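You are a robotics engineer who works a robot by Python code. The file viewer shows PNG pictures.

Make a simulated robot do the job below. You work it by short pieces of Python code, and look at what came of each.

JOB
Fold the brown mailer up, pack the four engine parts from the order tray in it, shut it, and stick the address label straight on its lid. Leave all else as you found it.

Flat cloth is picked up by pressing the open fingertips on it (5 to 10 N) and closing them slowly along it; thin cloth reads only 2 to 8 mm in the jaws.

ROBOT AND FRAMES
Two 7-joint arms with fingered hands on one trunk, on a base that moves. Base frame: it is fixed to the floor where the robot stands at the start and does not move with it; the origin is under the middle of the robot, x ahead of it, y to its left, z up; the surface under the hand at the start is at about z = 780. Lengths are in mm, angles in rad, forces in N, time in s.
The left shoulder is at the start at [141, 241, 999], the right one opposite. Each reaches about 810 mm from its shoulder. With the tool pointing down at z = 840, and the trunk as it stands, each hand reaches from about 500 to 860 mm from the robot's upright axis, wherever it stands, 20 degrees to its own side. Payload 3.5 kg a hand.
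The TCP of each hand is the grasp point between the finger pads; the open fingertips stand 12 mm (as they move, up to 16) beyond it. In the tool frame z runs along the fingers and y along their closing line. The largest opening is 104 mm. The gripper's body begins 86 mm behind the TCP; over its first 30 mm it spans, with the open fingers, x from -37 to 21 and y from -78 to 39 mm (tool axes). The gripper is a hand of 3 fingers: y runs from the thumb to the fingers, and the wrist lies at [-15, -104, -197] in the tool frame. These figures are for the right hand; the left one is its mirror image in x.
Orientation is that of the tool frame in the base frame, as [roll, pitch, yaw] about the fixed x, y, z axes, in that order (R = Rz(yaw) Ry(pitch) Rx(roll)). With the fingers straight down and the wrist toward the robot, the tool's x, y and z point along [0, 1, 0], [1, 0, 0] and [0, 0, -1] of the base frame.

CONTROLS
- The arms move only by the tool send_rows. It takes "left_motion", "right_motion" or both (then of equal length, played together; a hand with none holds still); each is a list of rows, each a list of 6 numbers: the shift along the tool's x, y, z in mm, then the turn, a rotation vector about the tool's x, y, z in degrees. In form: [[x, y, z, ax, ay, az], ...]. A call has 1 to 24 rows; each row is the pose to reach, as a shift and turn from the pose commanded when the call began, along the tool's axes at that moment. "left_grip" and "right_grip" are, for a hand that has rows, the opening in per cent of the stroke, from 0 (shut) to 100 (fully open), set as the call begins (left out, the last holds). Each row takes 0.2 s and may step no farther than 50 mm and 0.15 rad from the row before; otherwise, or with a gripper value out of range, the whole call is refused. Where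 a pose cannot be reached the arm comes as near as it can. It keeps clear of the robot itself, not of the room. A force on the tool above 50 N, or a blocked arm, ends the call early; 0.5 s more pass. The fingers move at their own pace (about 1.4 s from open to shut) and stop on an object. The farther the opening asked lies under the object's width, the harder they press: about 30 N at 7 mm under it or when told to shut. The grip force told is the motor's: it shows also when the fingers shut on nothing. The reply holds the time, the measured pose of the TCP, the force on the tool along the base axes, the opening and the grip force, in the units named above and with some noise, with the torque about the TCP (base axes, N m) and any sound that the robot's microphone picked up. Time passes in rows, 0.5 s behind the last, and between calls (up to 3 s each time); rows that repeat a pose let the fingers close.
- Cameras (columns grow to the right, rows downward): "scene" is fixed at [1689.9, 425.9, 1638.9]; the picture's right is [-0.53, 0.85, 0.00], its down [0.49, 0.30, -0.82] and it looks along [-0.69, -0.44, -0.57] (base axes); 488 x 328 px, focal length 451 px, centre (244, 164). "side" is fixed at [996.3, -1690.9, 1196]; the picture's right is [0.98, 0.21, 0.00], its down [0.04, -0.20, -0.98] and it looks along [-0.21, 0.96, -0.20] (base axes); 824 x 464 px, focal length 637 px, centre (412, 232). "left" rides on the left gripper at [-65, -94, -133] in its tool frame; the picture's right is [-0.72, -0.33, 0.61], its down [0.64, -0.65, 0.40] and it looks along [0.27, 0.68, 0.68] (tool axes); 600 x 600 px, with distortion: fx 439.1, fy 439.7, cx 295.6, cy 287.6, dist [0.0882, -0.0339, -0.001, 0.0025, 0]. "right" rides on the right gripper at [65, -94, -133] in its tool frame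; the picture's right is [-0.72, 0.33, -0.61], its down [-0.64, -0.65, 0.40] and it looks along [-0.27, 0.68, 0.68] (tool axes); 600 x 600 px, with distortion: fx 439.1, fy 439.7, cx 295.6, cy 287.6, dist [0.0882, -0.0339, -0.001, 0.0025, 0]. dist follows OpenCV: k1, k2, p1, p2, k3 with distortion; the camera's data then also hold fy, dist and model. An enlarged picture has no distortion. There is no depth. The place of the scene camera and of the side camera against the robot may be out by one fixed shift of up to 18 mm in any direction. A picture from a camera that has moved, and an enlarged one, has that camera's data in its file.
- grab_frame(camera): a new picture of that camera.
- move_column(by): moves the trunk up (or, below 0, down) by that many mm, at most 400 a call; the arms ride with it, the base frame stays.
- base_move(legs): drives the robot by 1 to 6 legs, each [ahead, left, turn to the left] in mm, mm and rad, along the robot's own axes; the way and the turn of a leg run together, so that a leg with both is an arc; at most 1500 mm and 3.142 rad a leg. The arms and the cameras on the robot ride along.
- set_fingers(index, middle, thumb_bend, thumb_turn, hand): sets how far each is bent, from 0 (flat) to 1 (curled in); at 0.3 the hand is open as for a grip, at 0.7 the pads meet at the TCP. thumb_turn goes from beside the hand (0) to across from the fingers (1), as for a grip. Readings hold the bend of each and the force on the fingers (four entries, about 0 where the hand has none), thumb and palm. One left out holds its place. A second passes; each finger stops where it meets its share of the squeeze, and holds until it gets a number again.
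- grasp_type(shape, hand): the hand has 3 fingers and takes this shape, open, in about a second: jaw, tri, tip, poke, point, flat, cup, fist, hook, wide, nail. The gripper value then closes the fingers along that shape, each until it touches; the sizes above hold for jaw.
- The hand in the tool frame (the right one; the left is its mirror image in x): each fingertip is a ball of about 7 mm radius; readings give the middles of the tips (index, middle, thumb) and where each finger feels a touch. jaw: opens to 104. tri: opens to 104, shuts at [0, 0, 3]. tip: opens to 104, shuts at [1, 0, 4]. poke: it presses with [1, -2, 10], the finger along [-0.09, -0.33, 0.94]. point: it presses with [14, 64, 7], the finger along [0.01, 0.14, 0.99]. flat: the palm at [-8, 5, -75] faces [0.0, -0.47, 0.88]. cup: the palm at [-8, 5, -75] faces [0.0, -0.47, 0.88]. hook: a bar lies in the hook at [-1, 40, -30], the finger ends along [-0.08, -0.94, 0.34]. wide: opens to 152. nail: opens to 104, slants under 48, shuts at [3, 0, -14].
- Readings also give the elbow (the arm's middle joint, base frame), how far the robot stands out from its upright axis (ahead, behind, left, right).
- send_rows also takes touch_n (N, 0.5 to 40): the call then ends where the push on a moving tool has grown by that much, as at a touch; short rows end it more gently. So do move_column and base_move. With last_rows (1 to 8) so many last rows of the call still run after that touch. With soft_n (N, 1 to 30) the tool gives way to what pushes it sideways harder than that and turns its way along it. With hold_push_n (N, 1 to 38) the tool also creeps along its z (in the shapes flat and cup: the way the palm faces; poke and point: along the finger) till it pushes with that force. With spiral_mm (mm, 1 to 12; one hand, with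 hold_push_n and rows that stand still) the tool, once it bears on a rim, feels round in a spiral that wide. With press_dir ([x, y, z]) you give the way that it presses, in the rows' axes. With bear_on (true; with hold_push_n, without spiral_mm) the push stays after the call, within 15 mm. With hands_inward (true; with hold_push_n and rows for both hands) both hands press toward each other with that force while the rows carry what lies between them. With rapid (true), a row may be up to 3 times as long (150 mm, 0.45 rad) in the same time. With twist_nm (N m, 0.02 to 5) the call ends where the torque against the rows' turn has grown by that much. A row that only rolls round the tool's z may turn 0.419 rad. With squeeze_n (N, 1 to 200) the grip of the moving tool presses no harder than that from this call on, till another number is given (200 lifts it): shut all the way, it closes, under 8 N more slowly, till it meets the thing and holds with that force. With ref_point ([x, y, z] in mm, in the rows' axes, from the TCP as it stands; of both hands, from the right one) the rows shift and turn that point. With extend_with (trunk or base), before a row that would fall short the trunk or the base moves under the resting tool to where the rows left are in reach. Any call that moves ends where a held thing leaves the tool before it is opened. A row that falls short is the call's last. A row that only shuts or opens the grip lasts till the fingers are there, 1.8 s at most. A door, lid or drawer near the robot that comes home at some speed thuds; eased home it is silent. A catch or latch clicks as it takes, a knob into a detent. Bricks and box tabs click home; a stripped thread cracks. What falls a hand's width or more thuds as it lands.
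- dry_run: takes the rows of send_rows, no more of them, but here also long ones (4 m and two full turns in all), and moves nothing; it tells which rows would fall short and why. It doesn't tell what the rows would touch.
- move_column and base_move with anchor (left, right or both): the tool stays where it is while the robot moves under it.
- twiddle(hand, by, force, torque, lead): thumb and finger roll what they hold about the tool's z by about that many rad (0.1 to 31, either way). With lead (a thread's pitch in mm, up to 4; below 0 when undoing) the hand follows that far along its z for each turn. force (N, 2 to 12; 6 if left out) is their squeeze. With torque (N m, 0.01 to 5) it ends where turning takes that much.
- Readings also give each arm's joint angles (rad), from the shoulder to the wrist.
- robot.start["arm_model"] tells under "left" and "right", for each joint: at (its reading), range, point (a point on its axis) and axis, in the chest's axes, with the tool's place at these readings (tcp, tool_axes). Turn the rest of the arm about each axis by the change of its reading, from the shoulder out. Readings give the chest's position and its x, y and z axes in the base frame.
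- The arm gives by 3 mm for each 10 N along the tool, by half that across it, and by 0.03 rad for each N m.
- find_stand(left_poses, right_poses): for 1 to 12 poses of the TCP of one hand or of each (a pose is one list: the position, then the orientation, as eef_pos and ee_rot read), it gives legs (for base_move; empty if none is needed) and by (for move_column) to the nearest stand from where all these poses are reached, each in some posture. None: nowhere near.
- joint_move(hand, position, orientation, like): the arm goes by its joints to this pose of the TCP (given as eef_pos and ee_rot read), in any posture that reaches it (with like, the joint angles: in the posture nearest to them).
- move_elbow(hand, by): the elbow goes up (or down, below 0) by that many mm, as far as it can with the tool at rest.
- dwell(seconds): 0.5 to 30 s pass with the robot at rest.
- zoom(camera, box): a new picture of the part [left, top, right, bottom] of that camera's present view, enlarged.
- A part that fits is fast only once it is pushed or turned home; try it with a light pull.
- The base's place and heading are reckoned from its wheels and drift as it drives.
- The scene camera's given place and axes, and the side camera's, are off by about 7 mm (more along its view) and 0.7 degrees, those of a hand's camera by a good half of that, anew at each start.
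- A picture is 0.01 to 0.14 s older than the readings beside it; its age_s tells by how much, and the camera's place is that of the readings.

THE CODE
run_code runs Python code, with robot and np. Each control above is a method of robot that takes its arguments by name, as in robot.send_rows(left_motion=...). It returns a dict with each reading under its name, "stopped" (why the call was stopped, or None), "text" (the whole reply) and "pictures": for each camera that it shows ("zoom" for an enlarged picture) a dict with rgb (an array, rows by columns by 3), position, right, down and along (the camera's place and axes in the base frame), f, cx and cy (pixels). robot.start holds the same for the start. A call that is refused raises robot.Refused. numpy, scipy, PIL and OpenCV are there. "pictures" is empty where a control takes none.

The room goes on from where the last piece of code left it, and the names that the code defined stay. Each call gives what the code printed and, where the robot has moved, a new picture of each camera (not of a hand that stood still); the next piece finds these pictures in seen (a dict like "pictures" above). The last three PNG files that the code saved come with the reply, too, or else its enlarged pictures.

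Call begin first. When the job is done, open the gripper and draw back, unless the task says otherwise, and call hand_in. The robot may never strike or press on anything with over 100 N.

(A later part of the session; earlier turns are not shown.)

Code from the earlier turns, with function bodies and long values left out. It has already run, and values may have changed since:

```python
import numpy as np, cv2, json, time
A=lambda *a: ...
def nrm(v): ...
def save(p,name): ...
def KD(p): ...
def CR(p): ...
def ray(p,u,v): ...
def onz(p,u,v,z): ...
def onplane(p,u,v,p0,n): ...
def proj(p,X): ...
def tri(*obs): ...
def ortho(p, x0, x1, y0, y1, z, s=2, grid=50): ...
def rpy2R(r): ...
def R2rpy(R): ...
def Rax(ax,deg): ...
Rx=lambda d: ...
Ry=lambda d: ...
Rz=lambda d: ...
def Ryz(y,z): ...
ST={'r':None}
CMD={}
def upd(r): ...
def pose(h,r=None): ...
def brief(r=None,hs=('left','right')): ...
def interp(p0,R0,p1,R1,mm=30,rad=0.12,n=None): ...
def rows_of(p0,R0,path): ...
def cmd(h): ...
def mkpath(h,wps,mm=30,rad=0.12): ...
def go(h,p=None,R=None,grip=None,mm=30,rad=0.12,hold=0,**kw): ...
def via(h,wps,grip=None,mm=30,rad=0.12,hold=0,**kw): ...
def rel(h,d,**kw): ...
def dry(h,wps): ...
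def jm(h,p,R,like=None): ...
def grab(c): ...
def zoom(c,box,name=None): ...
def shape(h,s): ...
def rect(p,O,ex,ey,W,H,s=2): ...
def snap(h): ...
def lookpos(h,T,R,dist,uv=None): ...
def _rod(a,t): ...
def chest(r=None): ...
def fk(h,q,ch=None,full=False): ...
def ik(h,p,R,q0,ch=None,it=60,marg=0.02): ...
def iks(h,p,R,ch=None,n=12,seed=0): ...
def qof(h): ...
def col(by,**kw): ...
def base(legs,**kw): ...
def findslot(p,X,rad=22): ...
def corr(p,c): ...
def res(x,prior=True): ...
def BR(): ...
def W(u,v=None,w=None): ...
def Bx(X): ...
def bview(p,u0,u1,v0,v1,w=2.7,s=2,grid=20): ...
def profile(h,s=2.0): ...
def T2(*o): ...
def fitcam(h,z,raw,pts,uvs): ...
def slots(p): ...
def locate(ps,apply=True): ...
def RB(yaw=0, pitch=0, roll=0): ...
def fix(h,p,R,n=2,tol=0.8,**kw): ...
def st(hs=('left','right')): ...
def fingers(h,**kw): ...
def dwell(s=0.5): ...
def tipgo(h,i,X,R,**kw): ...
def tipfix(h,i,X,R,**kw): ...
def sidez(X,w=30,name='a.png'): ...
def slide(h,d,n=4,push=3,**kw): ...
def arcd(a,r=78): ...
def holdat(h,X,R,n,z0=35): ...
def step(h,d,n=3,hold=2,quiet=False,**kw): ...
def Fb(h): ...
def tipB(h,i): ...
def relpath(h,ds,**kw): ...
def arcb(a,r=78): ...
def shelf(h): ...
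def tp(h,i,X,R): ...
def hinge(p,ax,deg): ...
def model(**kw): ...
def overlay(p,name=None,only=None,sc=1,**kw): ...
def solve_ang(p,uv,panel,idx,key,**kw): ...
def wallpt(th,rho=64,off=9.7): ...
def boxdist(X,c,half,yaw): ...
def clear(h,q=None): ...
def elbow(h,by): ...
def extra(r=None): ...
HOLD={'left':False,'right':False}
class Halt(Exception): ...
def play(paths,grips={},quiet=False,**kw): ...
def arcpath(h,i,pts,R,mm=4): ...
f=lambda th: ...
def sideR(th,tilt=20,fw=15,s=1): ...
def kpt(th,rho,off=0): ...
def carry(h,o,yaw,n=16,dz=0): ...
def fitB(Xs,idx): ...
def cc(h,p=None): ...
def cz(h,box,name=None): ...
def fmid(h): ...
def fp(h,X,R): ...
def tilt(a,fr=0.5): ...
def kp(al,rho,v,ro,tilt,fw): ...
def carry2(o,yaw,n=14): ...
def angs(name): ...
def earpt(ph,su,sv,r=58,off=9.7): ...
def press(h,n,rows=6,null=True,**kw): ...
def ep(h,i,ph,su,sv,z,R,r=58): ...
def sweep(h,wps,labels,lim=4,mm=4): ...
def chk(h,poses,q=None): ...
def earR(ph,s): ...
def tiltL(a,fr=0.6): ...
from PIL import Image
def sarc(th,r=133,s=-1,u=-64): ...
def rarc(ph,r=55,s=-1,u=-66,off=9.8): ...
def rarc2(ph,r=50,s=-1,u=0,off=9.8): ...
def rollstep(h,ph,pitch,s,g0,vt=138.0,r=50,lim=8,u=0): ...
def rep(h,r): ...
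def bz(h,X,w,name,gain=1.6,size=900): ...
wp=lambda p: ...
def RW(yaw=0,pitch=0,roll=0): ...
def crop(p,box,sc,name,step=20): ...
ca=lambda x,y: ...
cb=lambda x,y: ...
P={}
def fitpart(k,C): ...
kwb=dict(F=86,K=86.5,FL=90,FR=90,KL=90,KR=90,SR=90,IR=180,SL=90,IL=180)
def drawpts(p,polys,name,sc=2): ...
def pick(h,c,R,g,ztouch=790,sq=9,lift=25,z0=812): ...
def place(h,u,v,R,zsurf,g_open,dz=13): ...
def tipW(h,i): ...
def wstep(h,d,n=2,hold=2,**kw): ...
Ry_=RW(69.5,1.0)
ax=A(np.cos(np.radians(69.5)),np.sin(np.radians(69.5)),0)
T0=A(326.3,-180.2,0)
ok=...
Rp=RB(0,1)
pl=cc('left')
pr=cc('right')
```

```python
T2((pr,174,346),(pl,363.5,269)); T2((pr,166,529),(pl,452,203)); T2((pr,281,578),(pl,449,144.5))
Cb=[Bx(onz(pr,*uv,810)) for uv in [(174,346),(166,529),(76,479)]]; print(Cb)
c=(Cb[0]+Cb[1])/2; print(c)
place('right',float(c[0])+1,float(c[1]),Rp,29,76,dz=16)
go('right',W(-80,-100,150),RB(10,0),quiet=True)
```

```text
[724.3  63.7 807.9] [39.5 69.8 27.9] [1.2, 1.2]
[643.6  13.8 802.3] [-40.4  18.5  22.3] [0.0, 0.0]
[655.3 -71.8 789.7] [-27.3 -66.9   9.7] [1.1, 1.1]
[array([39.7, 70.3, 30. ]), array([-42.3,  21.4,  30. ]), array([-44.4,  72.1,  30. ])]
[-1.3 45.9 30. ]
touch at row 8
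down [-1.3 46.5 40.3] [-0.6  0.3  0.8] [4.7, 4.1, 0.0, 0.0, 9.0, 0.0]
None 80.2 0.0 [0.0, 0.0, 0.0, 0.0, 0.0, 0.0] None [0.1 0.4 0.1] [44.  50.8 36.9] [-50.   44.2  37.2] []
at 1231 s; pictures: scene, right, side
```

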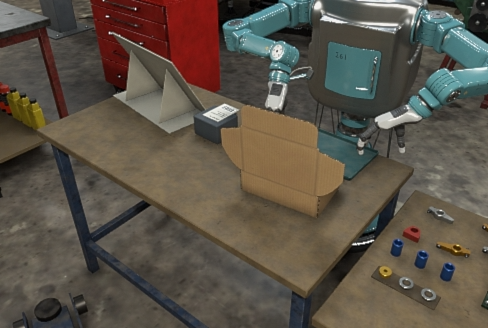

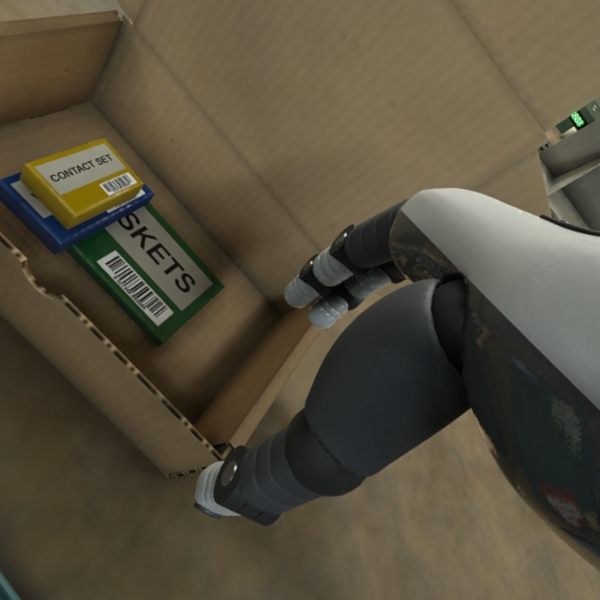

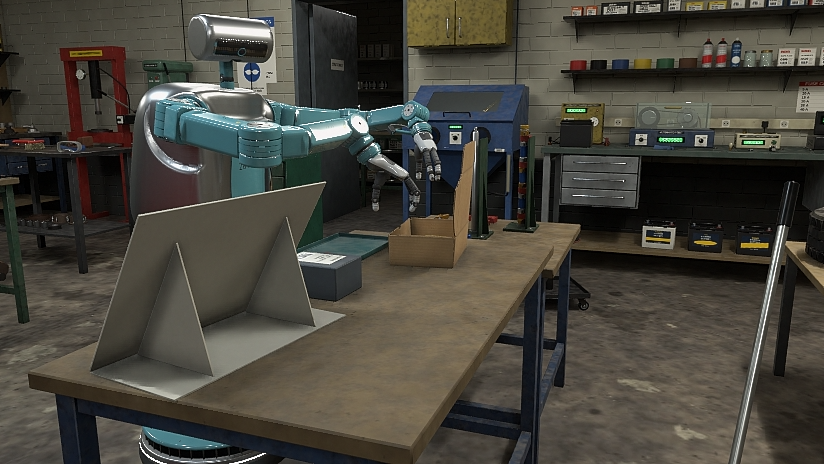

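```python
Rr_=RW(-22.2,1.5); cr=P['red']['c']; ax=A(np.cos(np.radians(-22.2)),np.sin(np.radians(-22.2)),0)
chk('right',[(A(430,-149,900),Rr_),(A(430,-149,797),Rr_)])
via('right',[(A(480,-135,900),RW(-10,1)),(A(428,-148,860),Rr_)],grip=100,quiet=True)
fix('right',A(427,-147,835),Rr_)
print(qof('right').round(2), ST['r']['right_fingertips'])
pr=cc('right')
drawpts(pr,[P['red']['C']],'a.png')
```

```text
err 0.0 q [1.5, 0.54, -1.57, 2.36, 0.74, -1.99, 2.03] marg 0.02 {'table': 205, 'tray': 173, 'disp': 190, 'board': 210}
  err 0.0 q [1.33, 0.53, -1.78, 2.21, 0.45, -1.81, 2.07] marg 0.2 {'table': 102, 'tray': 70, 'disp': 151, 'board': 196}
[ 1.4  0.5 -1.7  2.3  0.6 -1.9  2.1] [[6.0, 55.9, 3.3], [-11.3, 59.6, 4.2], [-0.1, -60.3, 2.0]]
at 1234 s; pictures: scene, right, side, a.png
```

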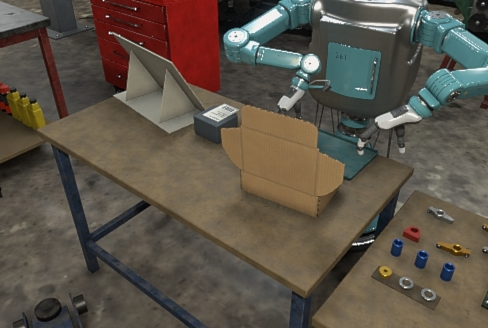

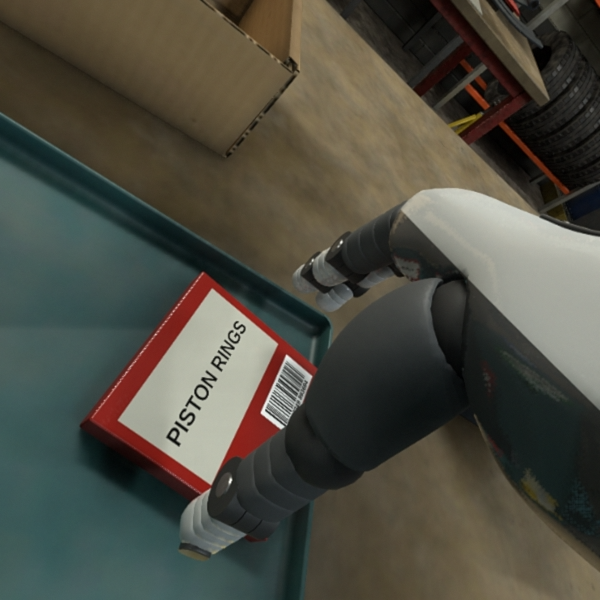

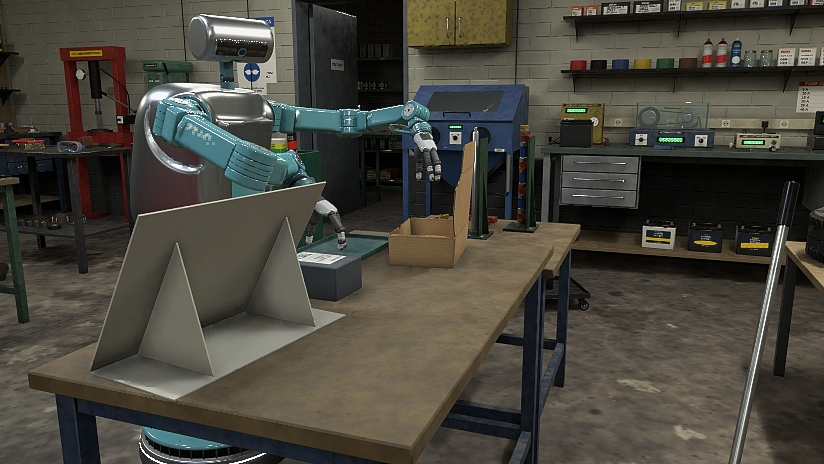

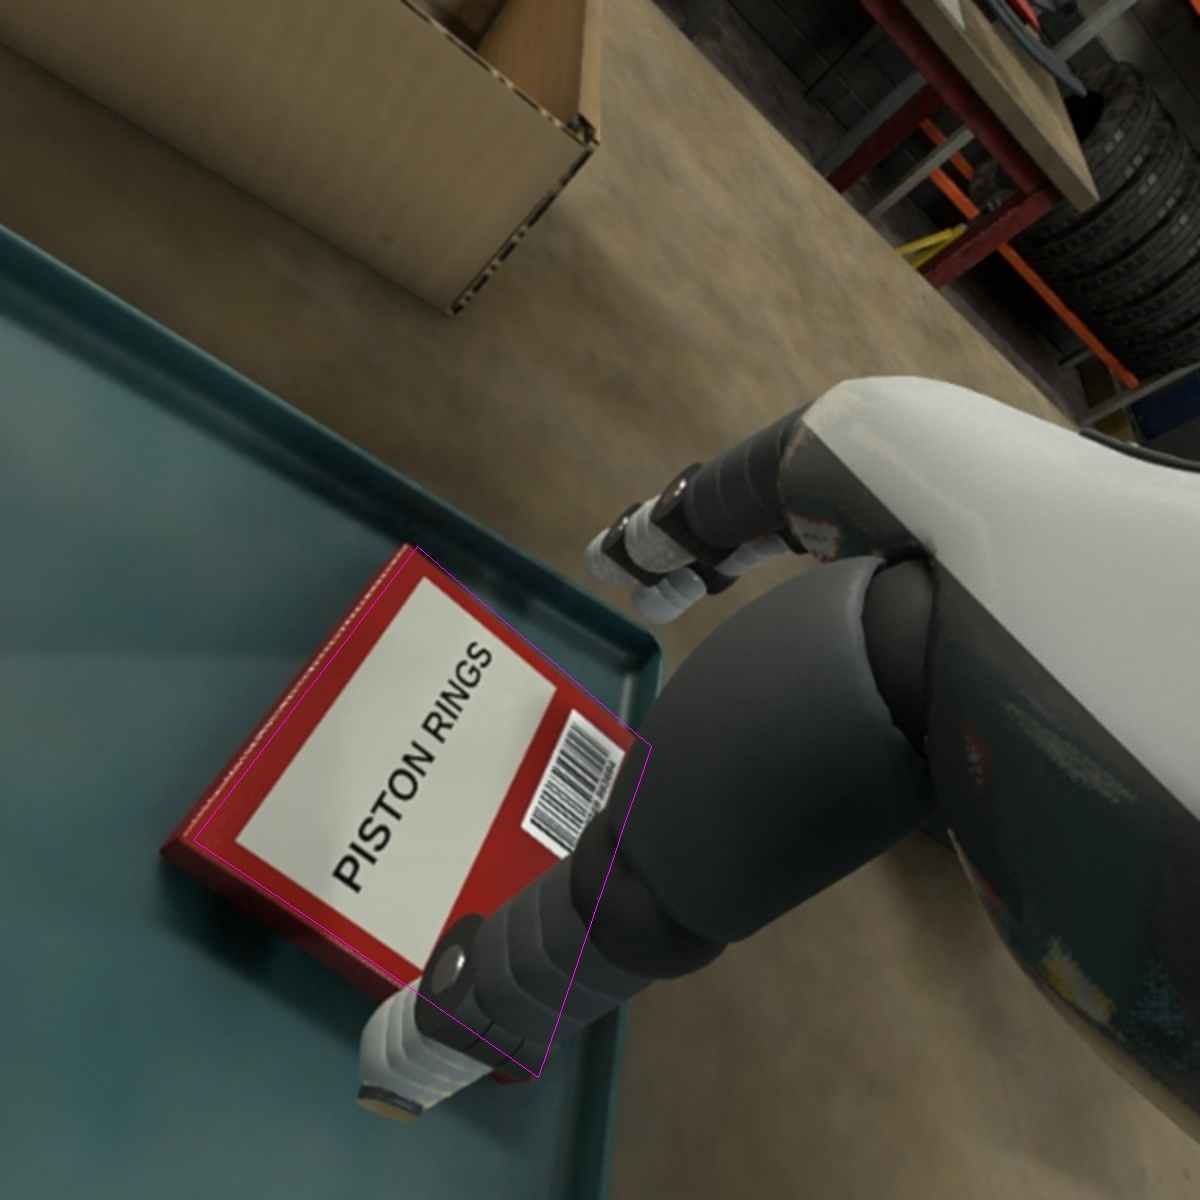

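```python
p=pick('right',A(429,-145.8),Rr_,100,z0=816)
if p[2]<798.5:
    r=step('right',[0,0,0.8],n=1,hold=1,quiet=True)
    r=upd(robot.send_rows(right_motion=[[0]*6]*6,right_grip=0,squeeze_n=10)); rep('right',r); print(pose('right')[0])
    HOLD['right']=True
    wstep('right',[0,3,8],n=3,hold=0); wstep('right',[2,2,25],n=4)
    print(ST['r']['right_width'])
```

```text
touch at row 11
down [ 430.4 -145.2  793.7] [0.2, 0.3, 1.0] [0.0, 0.0, 0.1, 0.1, 0.9, 0.0]
None 89.5 9.7 [3.5, 3.5, 0.1, 0.0, 10.3, 0.1] [[6.1, 44.7, 0.2], [-10.7, 45.4, 4.0], [0.9, -47.9, 3.2]] [-1.8  0.8  2.1] [-202.3 -156.8   11.9] [-298.4 -126.7   11.8] []
[ 429.6 -145.7  795.7]
[0, 3, 8] tcp [ 429.8 -141.6  804.1] thumb [ 384.  -122.9  799.6] [0.3, 1.0, -0.5] [4.0, 4.2, 0.1, 0.0, 8.6, 0.1]
[2, 2, 25] tcp [ 433.7 -140.3  825.5] thumb [ 395.7 -124.8  821.4] [0.0, 0.9, -0.1] [0.0, 0.1, 0.0, 0.1, 0.1, 0.1]
69.6
at 1244 s; pictures: scene, right, side
```

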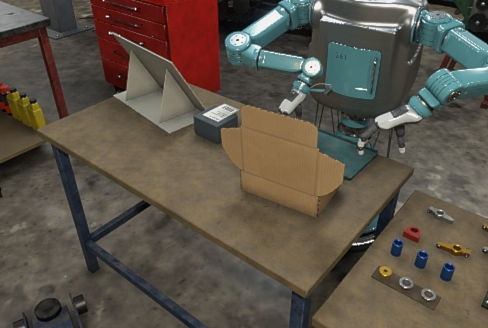

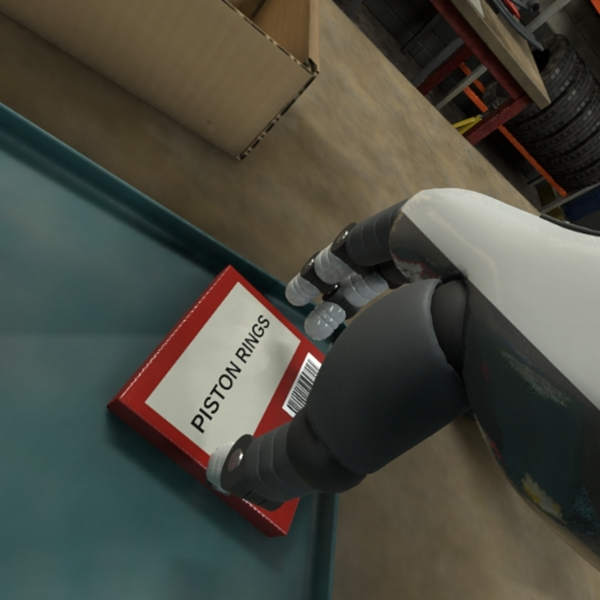

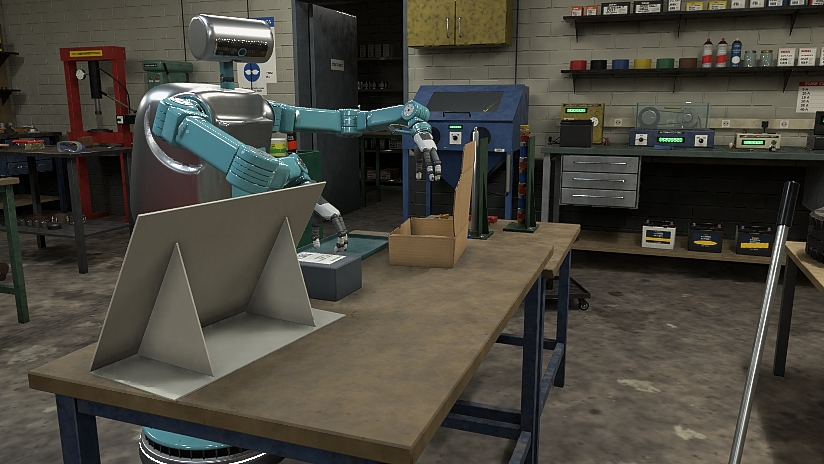

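```python
HOLD['right']=False
print(r['stopped'], ST['r']['stopped'], [l for l in ST['r']['text'].split('\n') if 'heard' in l])
go('right',A(427,-143,840),Rr_,grip=100,squeeze_n=200,hold=3,quiet=True)
pr=cc('right')
drawpts(pr,[P['red']['C']],'a.png')
Image.fromarray(ortho(pr,360,520,-225,-65,799,6,10)).save('b.png')
z=bz('left',A(430,-145,795),40,'c.png',1.2)
```

```text
None stopped in row 6 (right hand): the held thing left the tool; the commanded pose is now the measured one []
at 1248 s; pictures: scene, right, side, a.png, b.png, c.png
```

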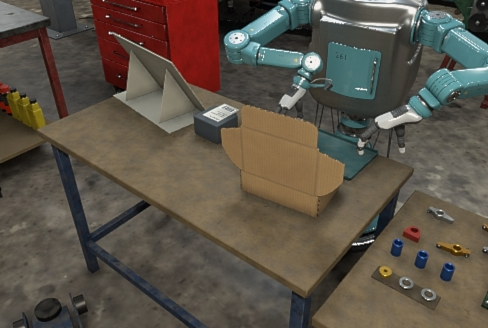

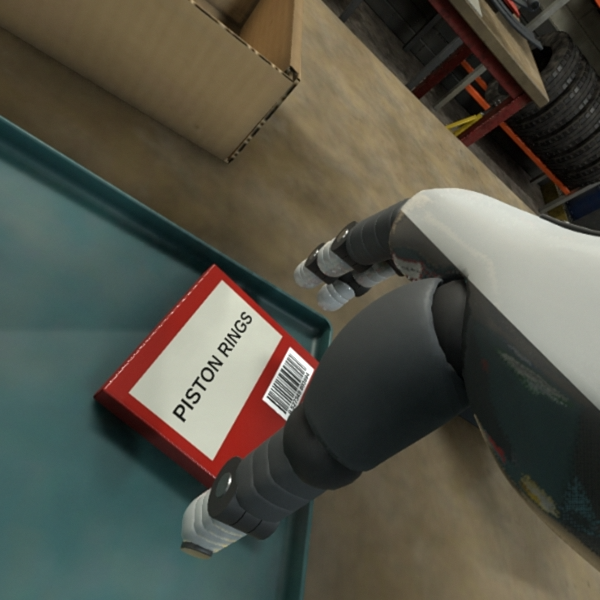

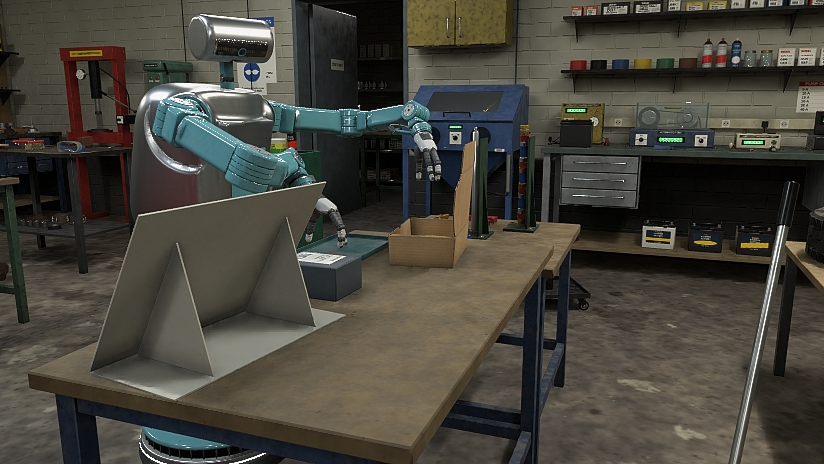

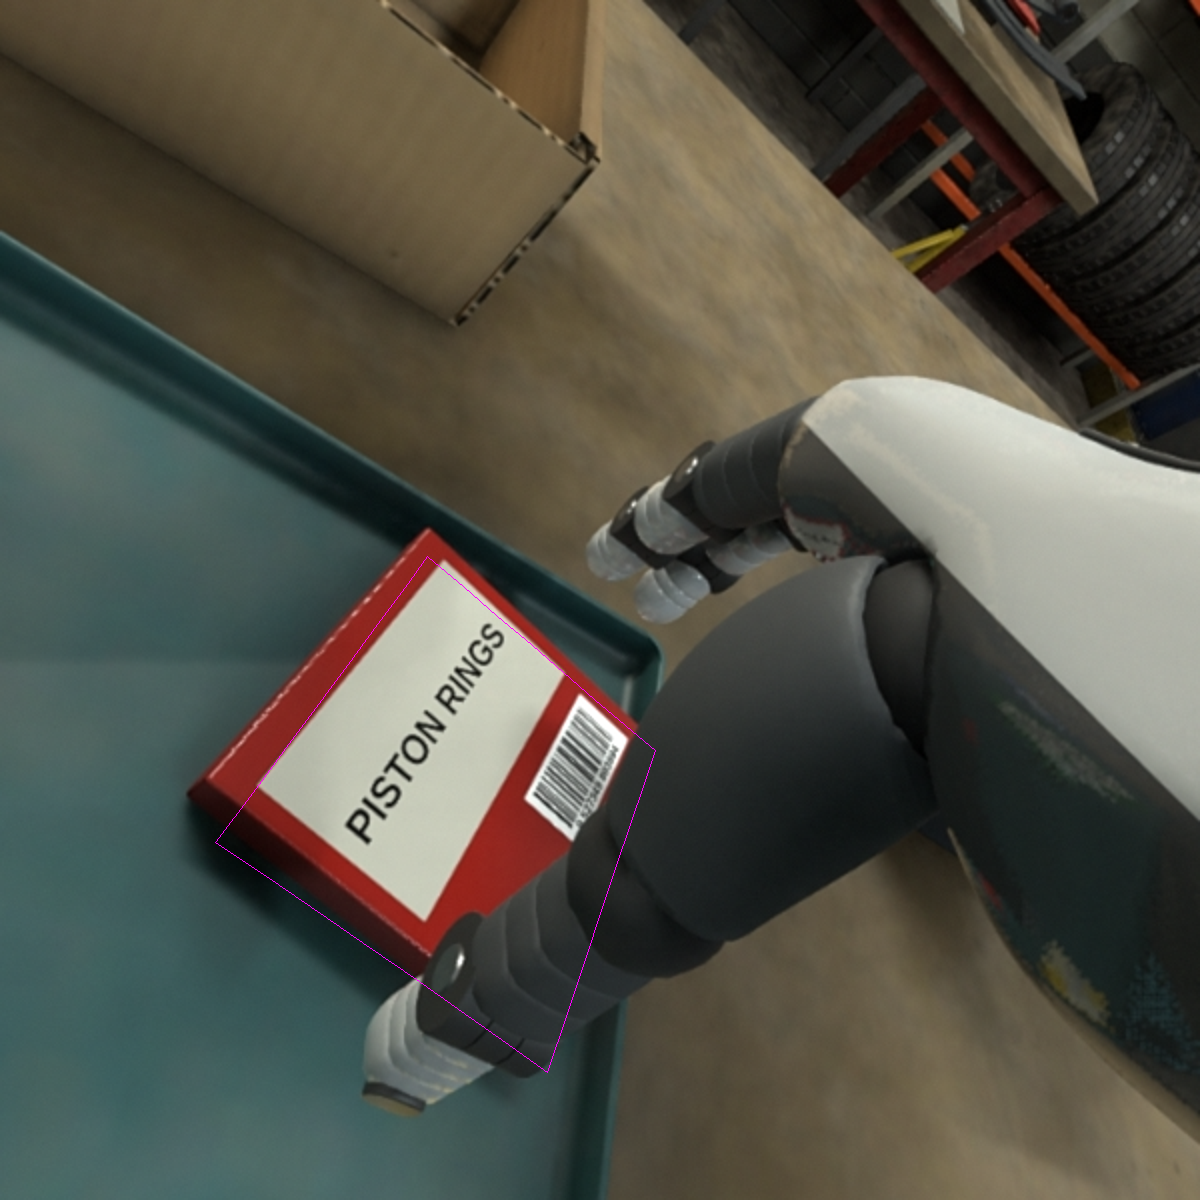

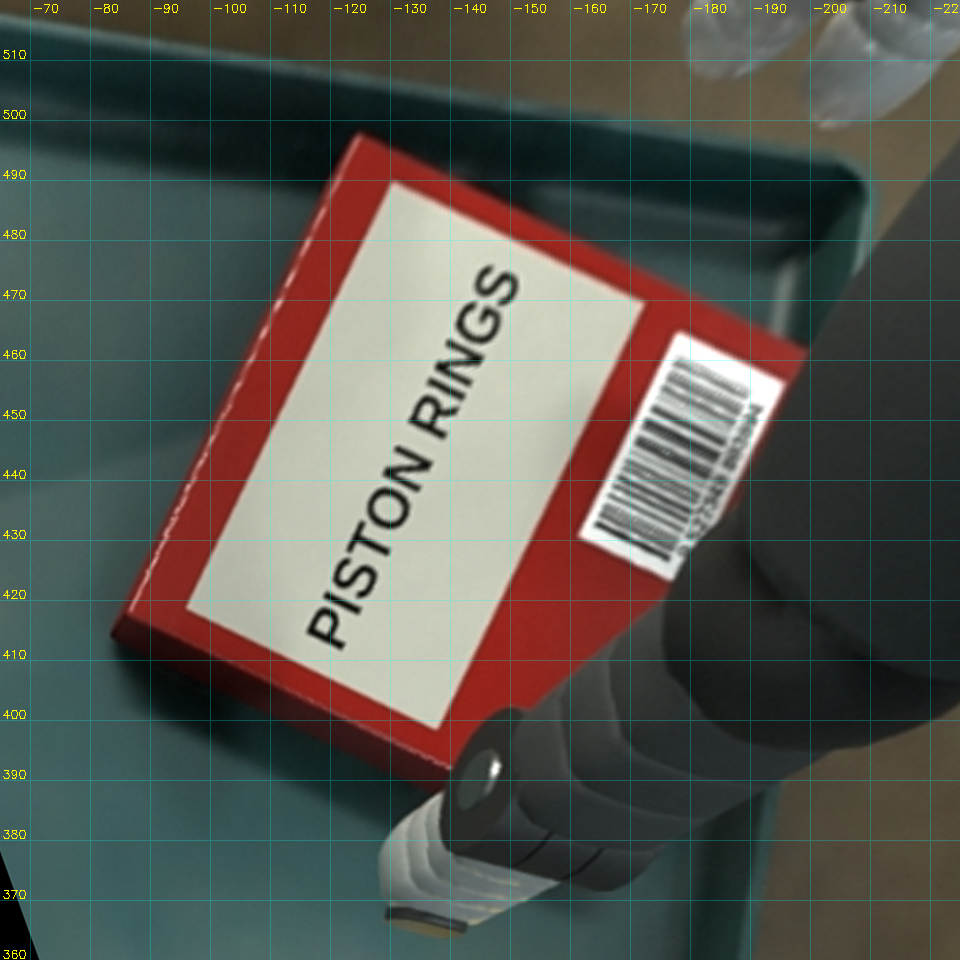

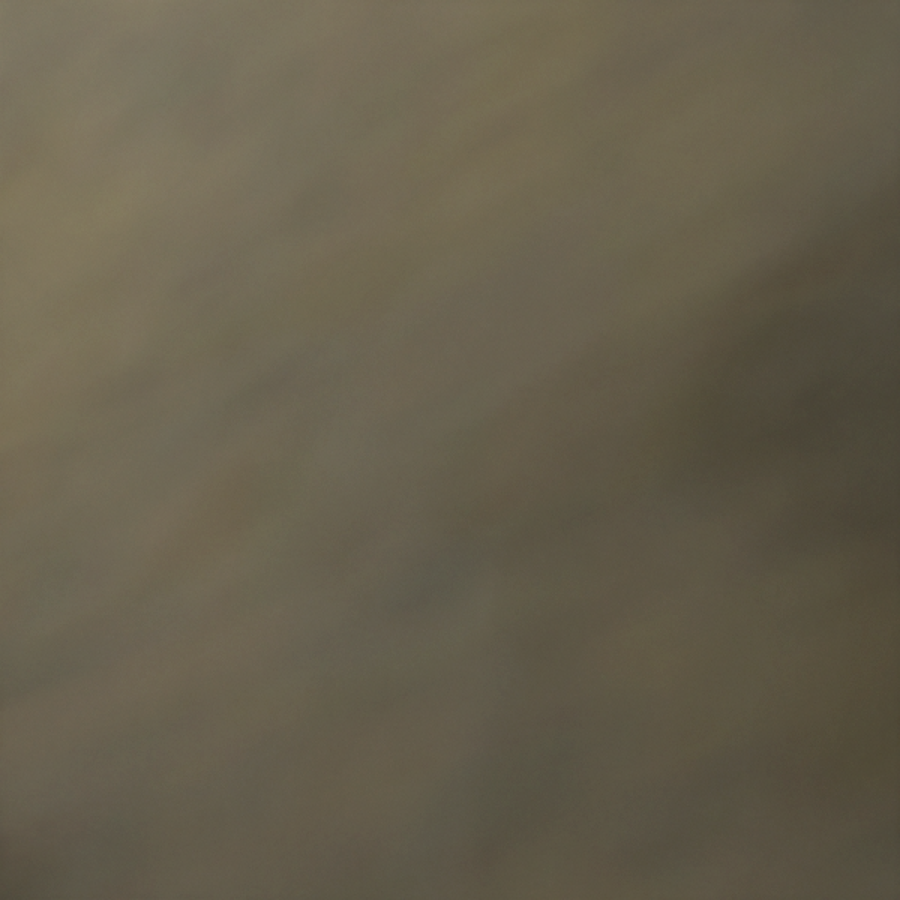

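```python
Rr_=RW(-25.8,0.5); ax=A(np.cos(np.radians(-25.8)),np.sin(np.radians(-25.8)),0)
F0=A(486.3,-170.5,0)
go('right',*fp('right',F0+A(0,0,818),Rr_),mm=8,quiet=True); fix('right',*fp('right',F0+A(0,0,811),Rr_))
print(tipW('right',0),tipW('right',1),tipW('right',2))
for d,z in [(0,805),(-0.5,800),(-4,798),(-9,795),(-16,793),(-28,793),(-40,793),(-34,793)]:
    CMD.pop('right',None)
    go('right',*fp('right',F0+ax*d+A(0,0,z),Rr_),mm=3,quiet=True); ff=ST['r']['right_finger forces']; print(d,z,tipW('right',0),ST['r']['right_force'],ff)
    if max(ff)>3: break
p=pose('right')[0]
go('right',p+A(0,0,40),Rr_,mm=8,quiet=True)
shape('right','wide')
for g in (100,80,70,60):
    r=go('right',grip=g,hold=3,quiet=True); print(g,r['right_width'],r['right_fingertips'],r['right_bend'])
pr=cc('right')
Image.fromarray(ortho(pr,330,490,-205,-45,797,6,10)).save('b.png')
```

```text
[ 489.8 -161.7  811.2] [ 482.4 -177.9  809.6] [ 380.9 -115.9  809.9]
0 805 [ 489.7 -162.2  806.4] [0.2, 0.4, 0.1] [0.1, 0.0, 0.0, 0.1, 0.1, 0.0]
-0.5 800 [ 490.6 -162.2  800.1] [-0.1, -0.3, 1.0] [0.0, 0.0, 0.1, 0.1, 0.0, 0.0]
-4 798 [ 486.  -160.1  798.6] [0.9, -1.1, 0.2] [0.2, 0.1, 0.1, 0.0, 0.1, 0.0]
-9 795 [ 481.8 -160.1  797.3] [0.1, 0.1, 0.7] [0.1, 0.0, 0.0, 0.1, 0.0, 0.0]
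-16 793 [ 474.4 -153.6  792.2] [0.7, -0.5, 1.5] [0.2, 0.2, 0.0, 0.0, 0.0, 0.1]
-28 793 [ 467.9 -151.   795.2] [-0.1, -0.6, 0.8] [0.1, 0.2, 0.0, 0.1, 0.1, 0.0]
-40 793 [ 451.5 -144.2  793. ] [0.2, -0.7, 0.9] [0.4, 0.6, 0.0, 0.0, 0.0, 0.1]
-34 793 [ 460.9 -147.8  796. ] [-0.3, 0.3, 0.3] [0.0, 0.0, 0.1, 0.0, 0.0, 0.1]
100 151.8 [[6.4, 83.0, -14.2], [-11.0, 82.5, -13.5], [-0.2, -83.7, -14.9]] [0.14, 0.16, 0.0, 1.0]
80 121.8 [[5.9, 66.6, -1.7], [-11.6, 68.2, -0.3], [0.5, -67.6, -3.6]] [0.25, 0.26, 0.0, 1.0]
70 106.2 [[5.6, 55.3, 4.2], [-10.6, 60.1, 2.7], [0.5, -60.0, 0.4]] [0.32, 0.29, 0.35, 0.98]
60 92.7 [[6.6, 53.6, 3.8], [-11.2, 53.1, 3.7], [0.6, -53.3, 3.6]] [0.34, 0.35, 0.34, 0.98]
at 1270 s; pictures: scene, right, side, b.png
```

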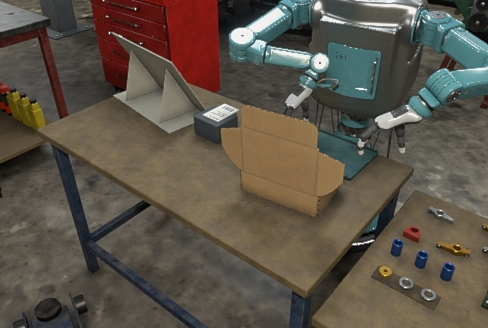

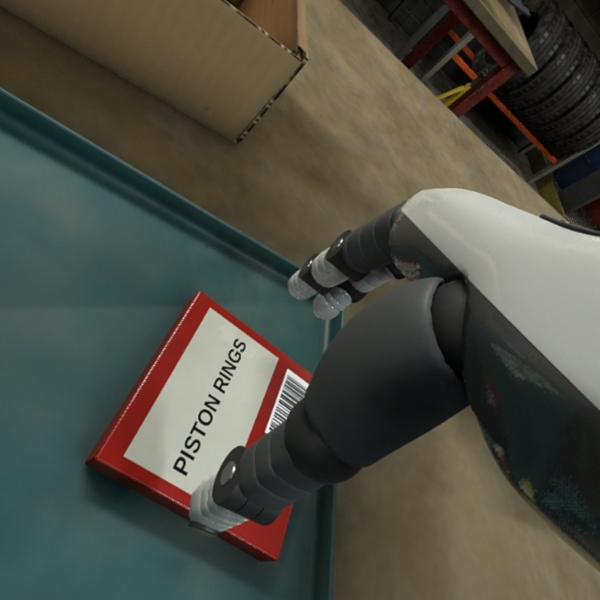

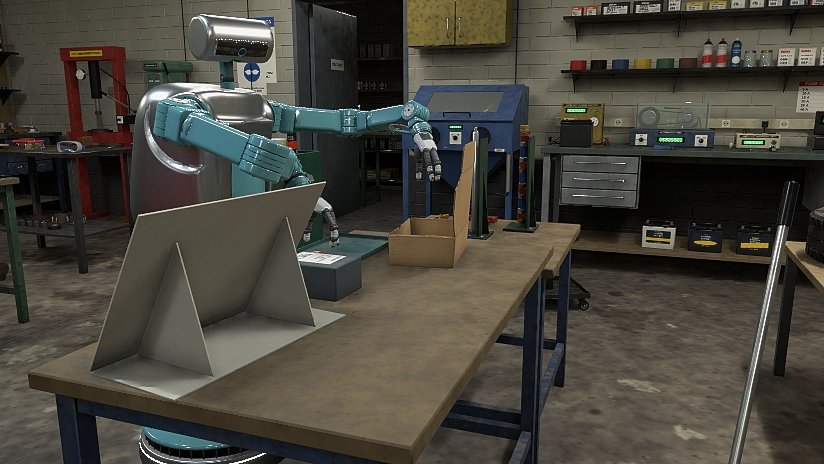

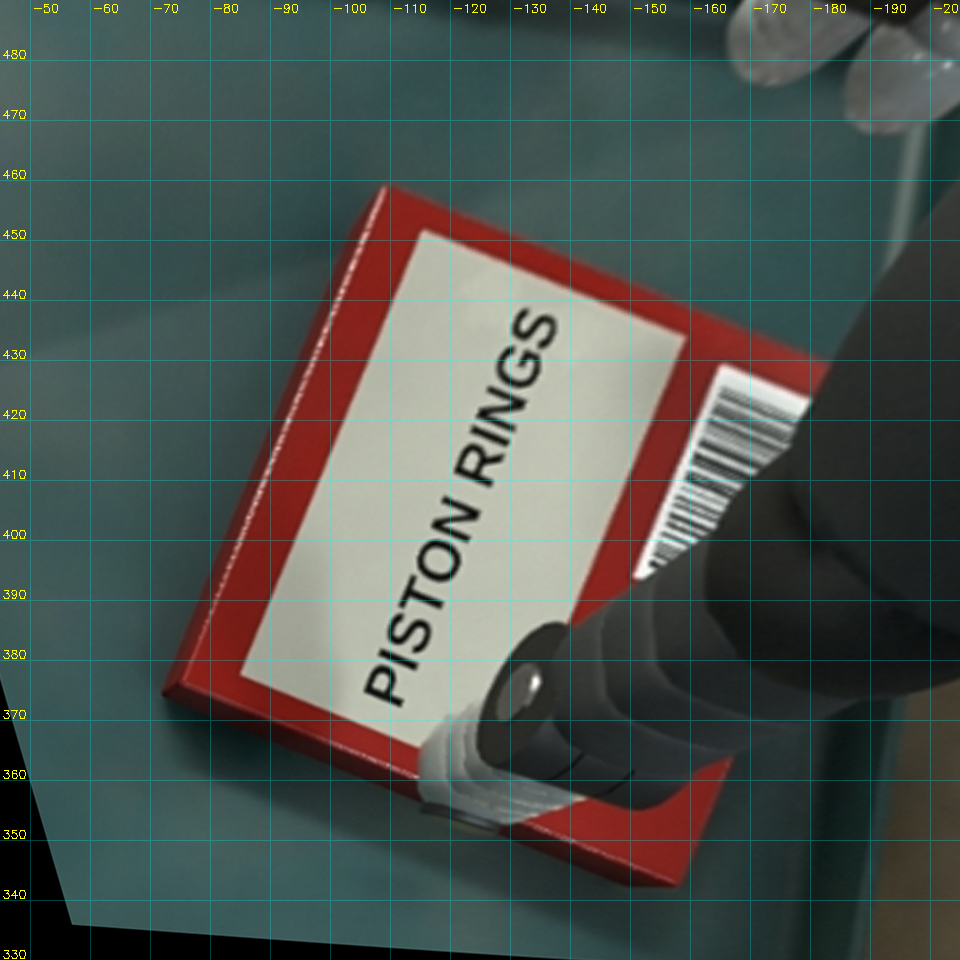

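```python
shape('right','jaw')
Rr_=RW(-22.4,0.0); c=A(400.8,-133.8)
p=pick('right',c+A(0.5,0),Rr_,100,z0=816)
r=step('right',[0,0,1.5],n=1,hold=1,quiet=True)
r=upd(robot.send_rows(right_motion=[[0]*6]*5,right_grip=89)); print(r['right_width'],r['right_fingertips'],r['right_finger forces'],pose('right')[0])
print(tipW('right',0),tipW('right',1),tipW('right',2))
```

```text
touch at row 11
down [ 402.  -135.3  795.7] [0.2, -1.0, 0.1] [0.1, 0.7, 0.1, 0.0, 0.1, 0.0]
91.1 [[5.5, 53.1, 3.8], [-10.8, 52.4, 3.4], [0.0, -50.2, 3.3]] [0.6, 0.1, 0.0, 0.0, 0.6, 0.1] [ 401.7 -132.8  798.7]
[ 452.9 -147.9  795. ] [ 446.1 -162.7  795.4] [ 355.3 -113.7  795.3]
at 1279 s; pictures: scene, right, side
```

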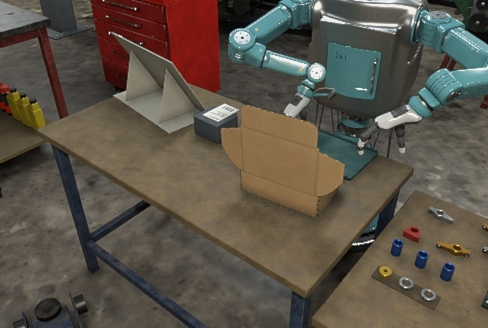

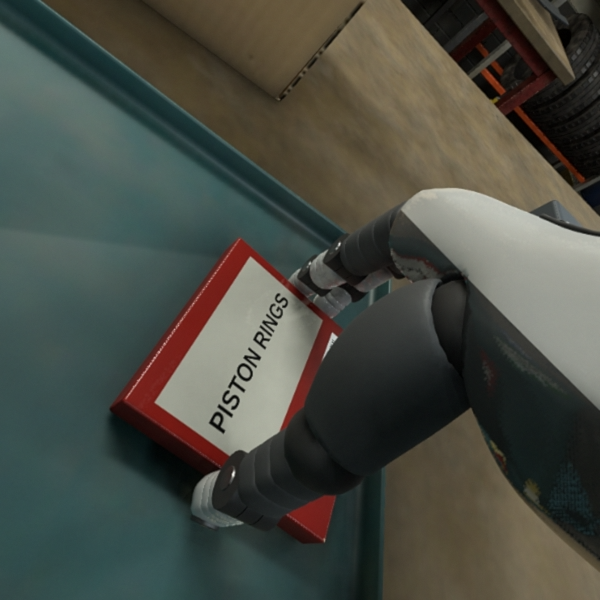

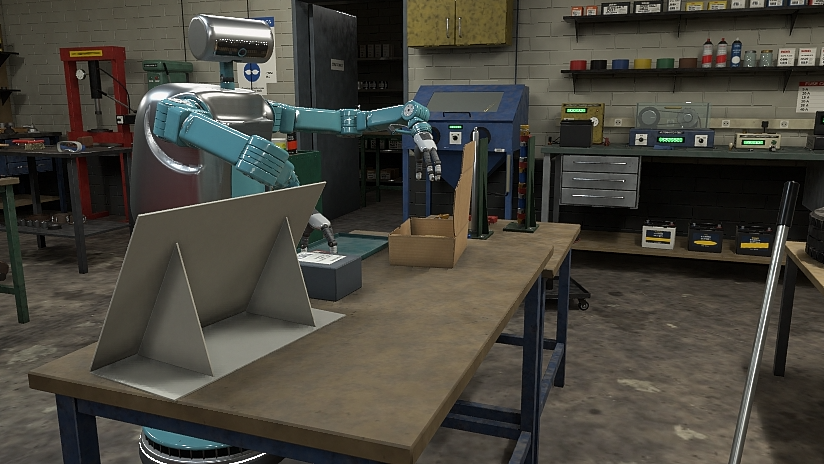

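```python
r=step('right',[0,0,-6],n=4,hold=1,quiet=True,touch_n=2.0); print(r['stopped'],pose('right')[0],r['right_force'],r['right_finger forces'])
r=upd(robot.send_rows(right_motion=[[0]*6]*5,right_grip=0,squeeze_n=9)); rep('right',r); print(pose('right')[0],r['right_fingertips'])
HOLD['right']=True
r=wstep('right',[0,0,7],n=3,hold=6); print(r['stopped'],r['right_width'],r['right_fingertips'],r.get('right_touch'),r['right_mean force'])
r=dwell(2); print(r['right_width'],r['right_fingertips'],r.get('right_touch'),r['right_finger forces'],r['right_force'])
pr0=cc('right')
```

```text
stopped in row 4 (right hand): the force on the tool changed by as much as was asked; the commanded pose now lies on the row's line, as far along as the tool got [ 401.  -133.3  797. ] [-0.1, -0.1, 0.1] [7.3, 1.6, 0.0, 0.1, 8.9, 0.1]
None 90.5 9.1 [9.0, 0.9, 0.1, 0.0, 8.5, 0.0] [[6.0, 45.2, 0.2], [-11.4, 44.7, 4.3], [-0.1, -45.1, 1.5]] [0.5 0.2 1.5] [-229.2 -146.4   12.4] [-327.1 -116.2   14.5] []
[ 401.4 -133.4  797.3] [[5.9, 52.3, 5.1], [-11.7, 51.0, 4.3], [-1.6, -49.9, 2.6]]
[0, 0, 7] tcp [ 400.7 -132.5  801.6] thumb [ 354.5 -113.7  798.3] [0.7, -0.6, -1.7] [6.4, 1.1, 0.1, 0.0, 8.1, 0.1]
None 92.2 [[5.9, 52.3, 5.1], [-11.7, 51.7, 5.3], [-0.2, -49.9, 3.2]] [[7.3, 46.1, -0.7], [-10.9, 45.9, 3.2], [-0.3, -44.4, 0.5]] [-0.08, -0.05, -0.67]
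92.2 [[5.9, 52.3, 5.1], [-11.7, 51.7, 5.3], [-0.2, -49.9, 3.2]] [[6.4, 46.3, -0.3], [-10.5, 46.5, 3.9], [0.5, -44.1, 0.5]] [6.5, 1.2, 0.1, 0.1, 8.4, 0.0] [0.4, -0.7, -0.2]
at 1285 s; pictures: scene, right, side
```

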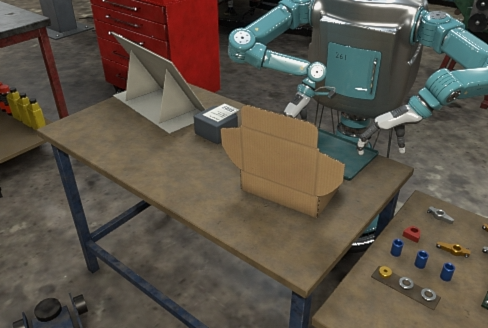

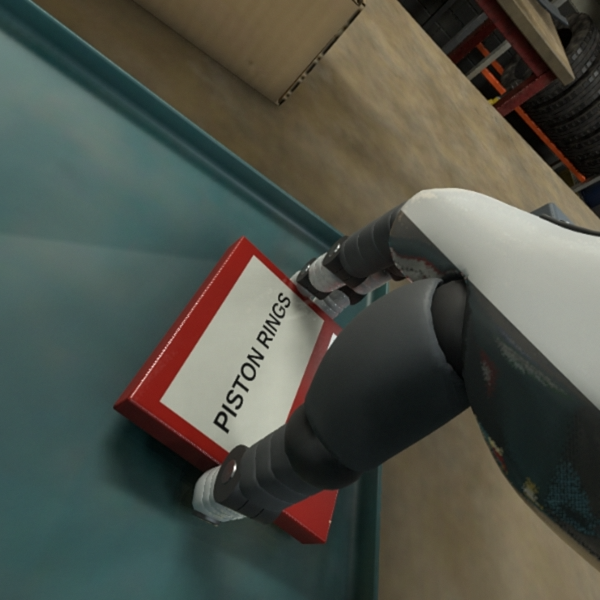

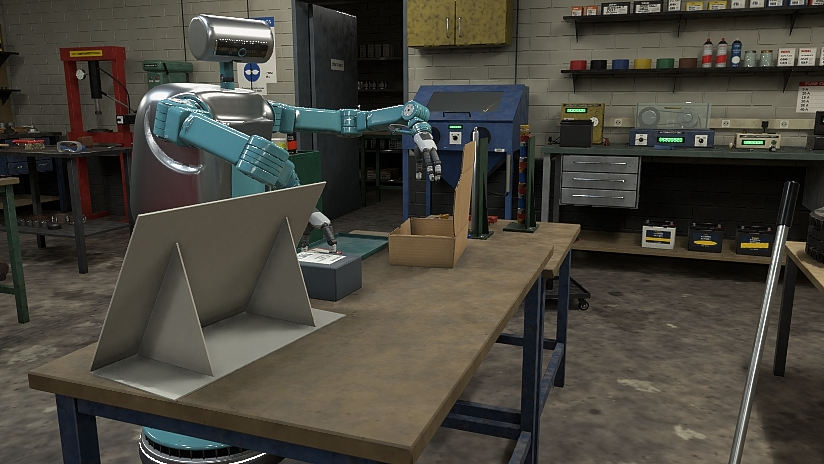

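```python
via('left',[(A(540,170,930),RW(-90,15)),(A(490,30,850),RW(-130,25))],grip=30,quiet=True)
z=bz('left',pose('right')[0]+A(0,0,10),100,'a.png',1.2)
print(ST['r']['right_width'],ST['r'].get('right_touch'),ST['r']['right_finger forces'])
```

```text
92.9 [[5.9, 46.0, 0.8], [-10.7, 46.6, 4.8], [0.8, -44.2, 0.9]] [6.3, 1.5, 0.1, 0.1, 8.2, 0.0]
at 1288 s; pictures: scene, left, side, a.png
```

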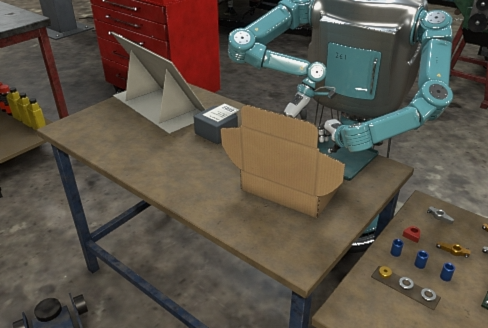

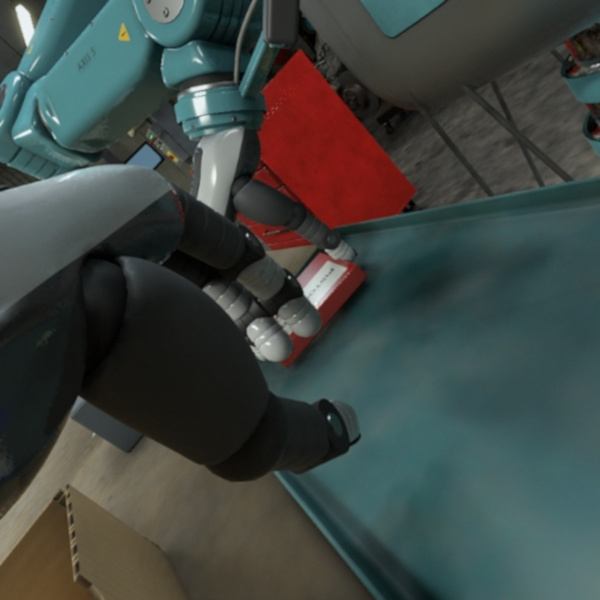

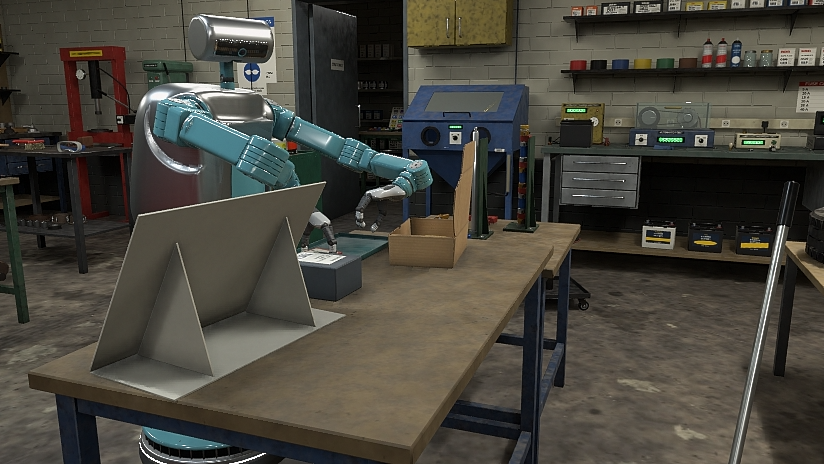

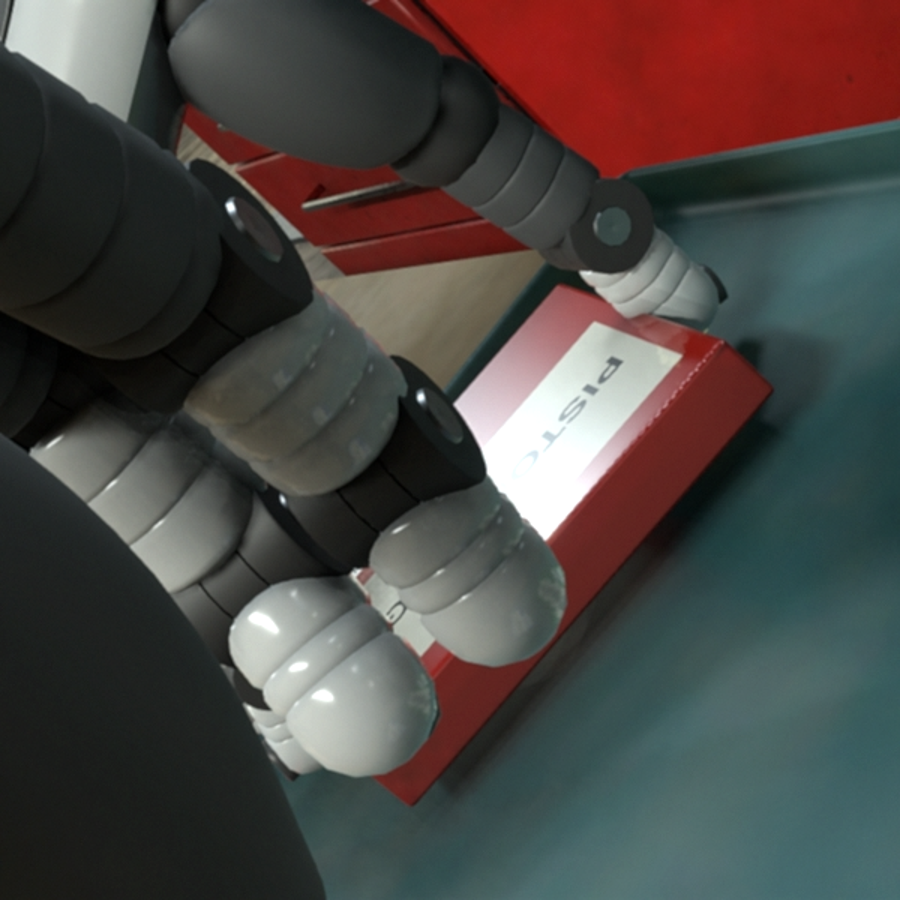

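```python
go('left',A(505,20,850),RW(-108,30),grip=100,quiet=True)
z=bz('left',pose('right')[0]+A(0,0,10),90,'a.png',1.2)
print(ST['r']['right_width'],ST['r'].get('right_touch'),ST['r']['right_finger forces'],ST['r']['right_fingertips'])
```

```text
92.9 [[6.5, 45.8, 0.4], [-11.4, 46.0, 5.1], [-1.4, -44.1, 1.4]] [6.2, 1.5, 0.0, 0.1, 8.2, 0.0] [[5.9, 52.3, 5.1], [-11.7, 51.7, 5.3], [-0.1, -49.9, 3.9]]
at 1289 s; pictures: scene, left, side, a.png
```

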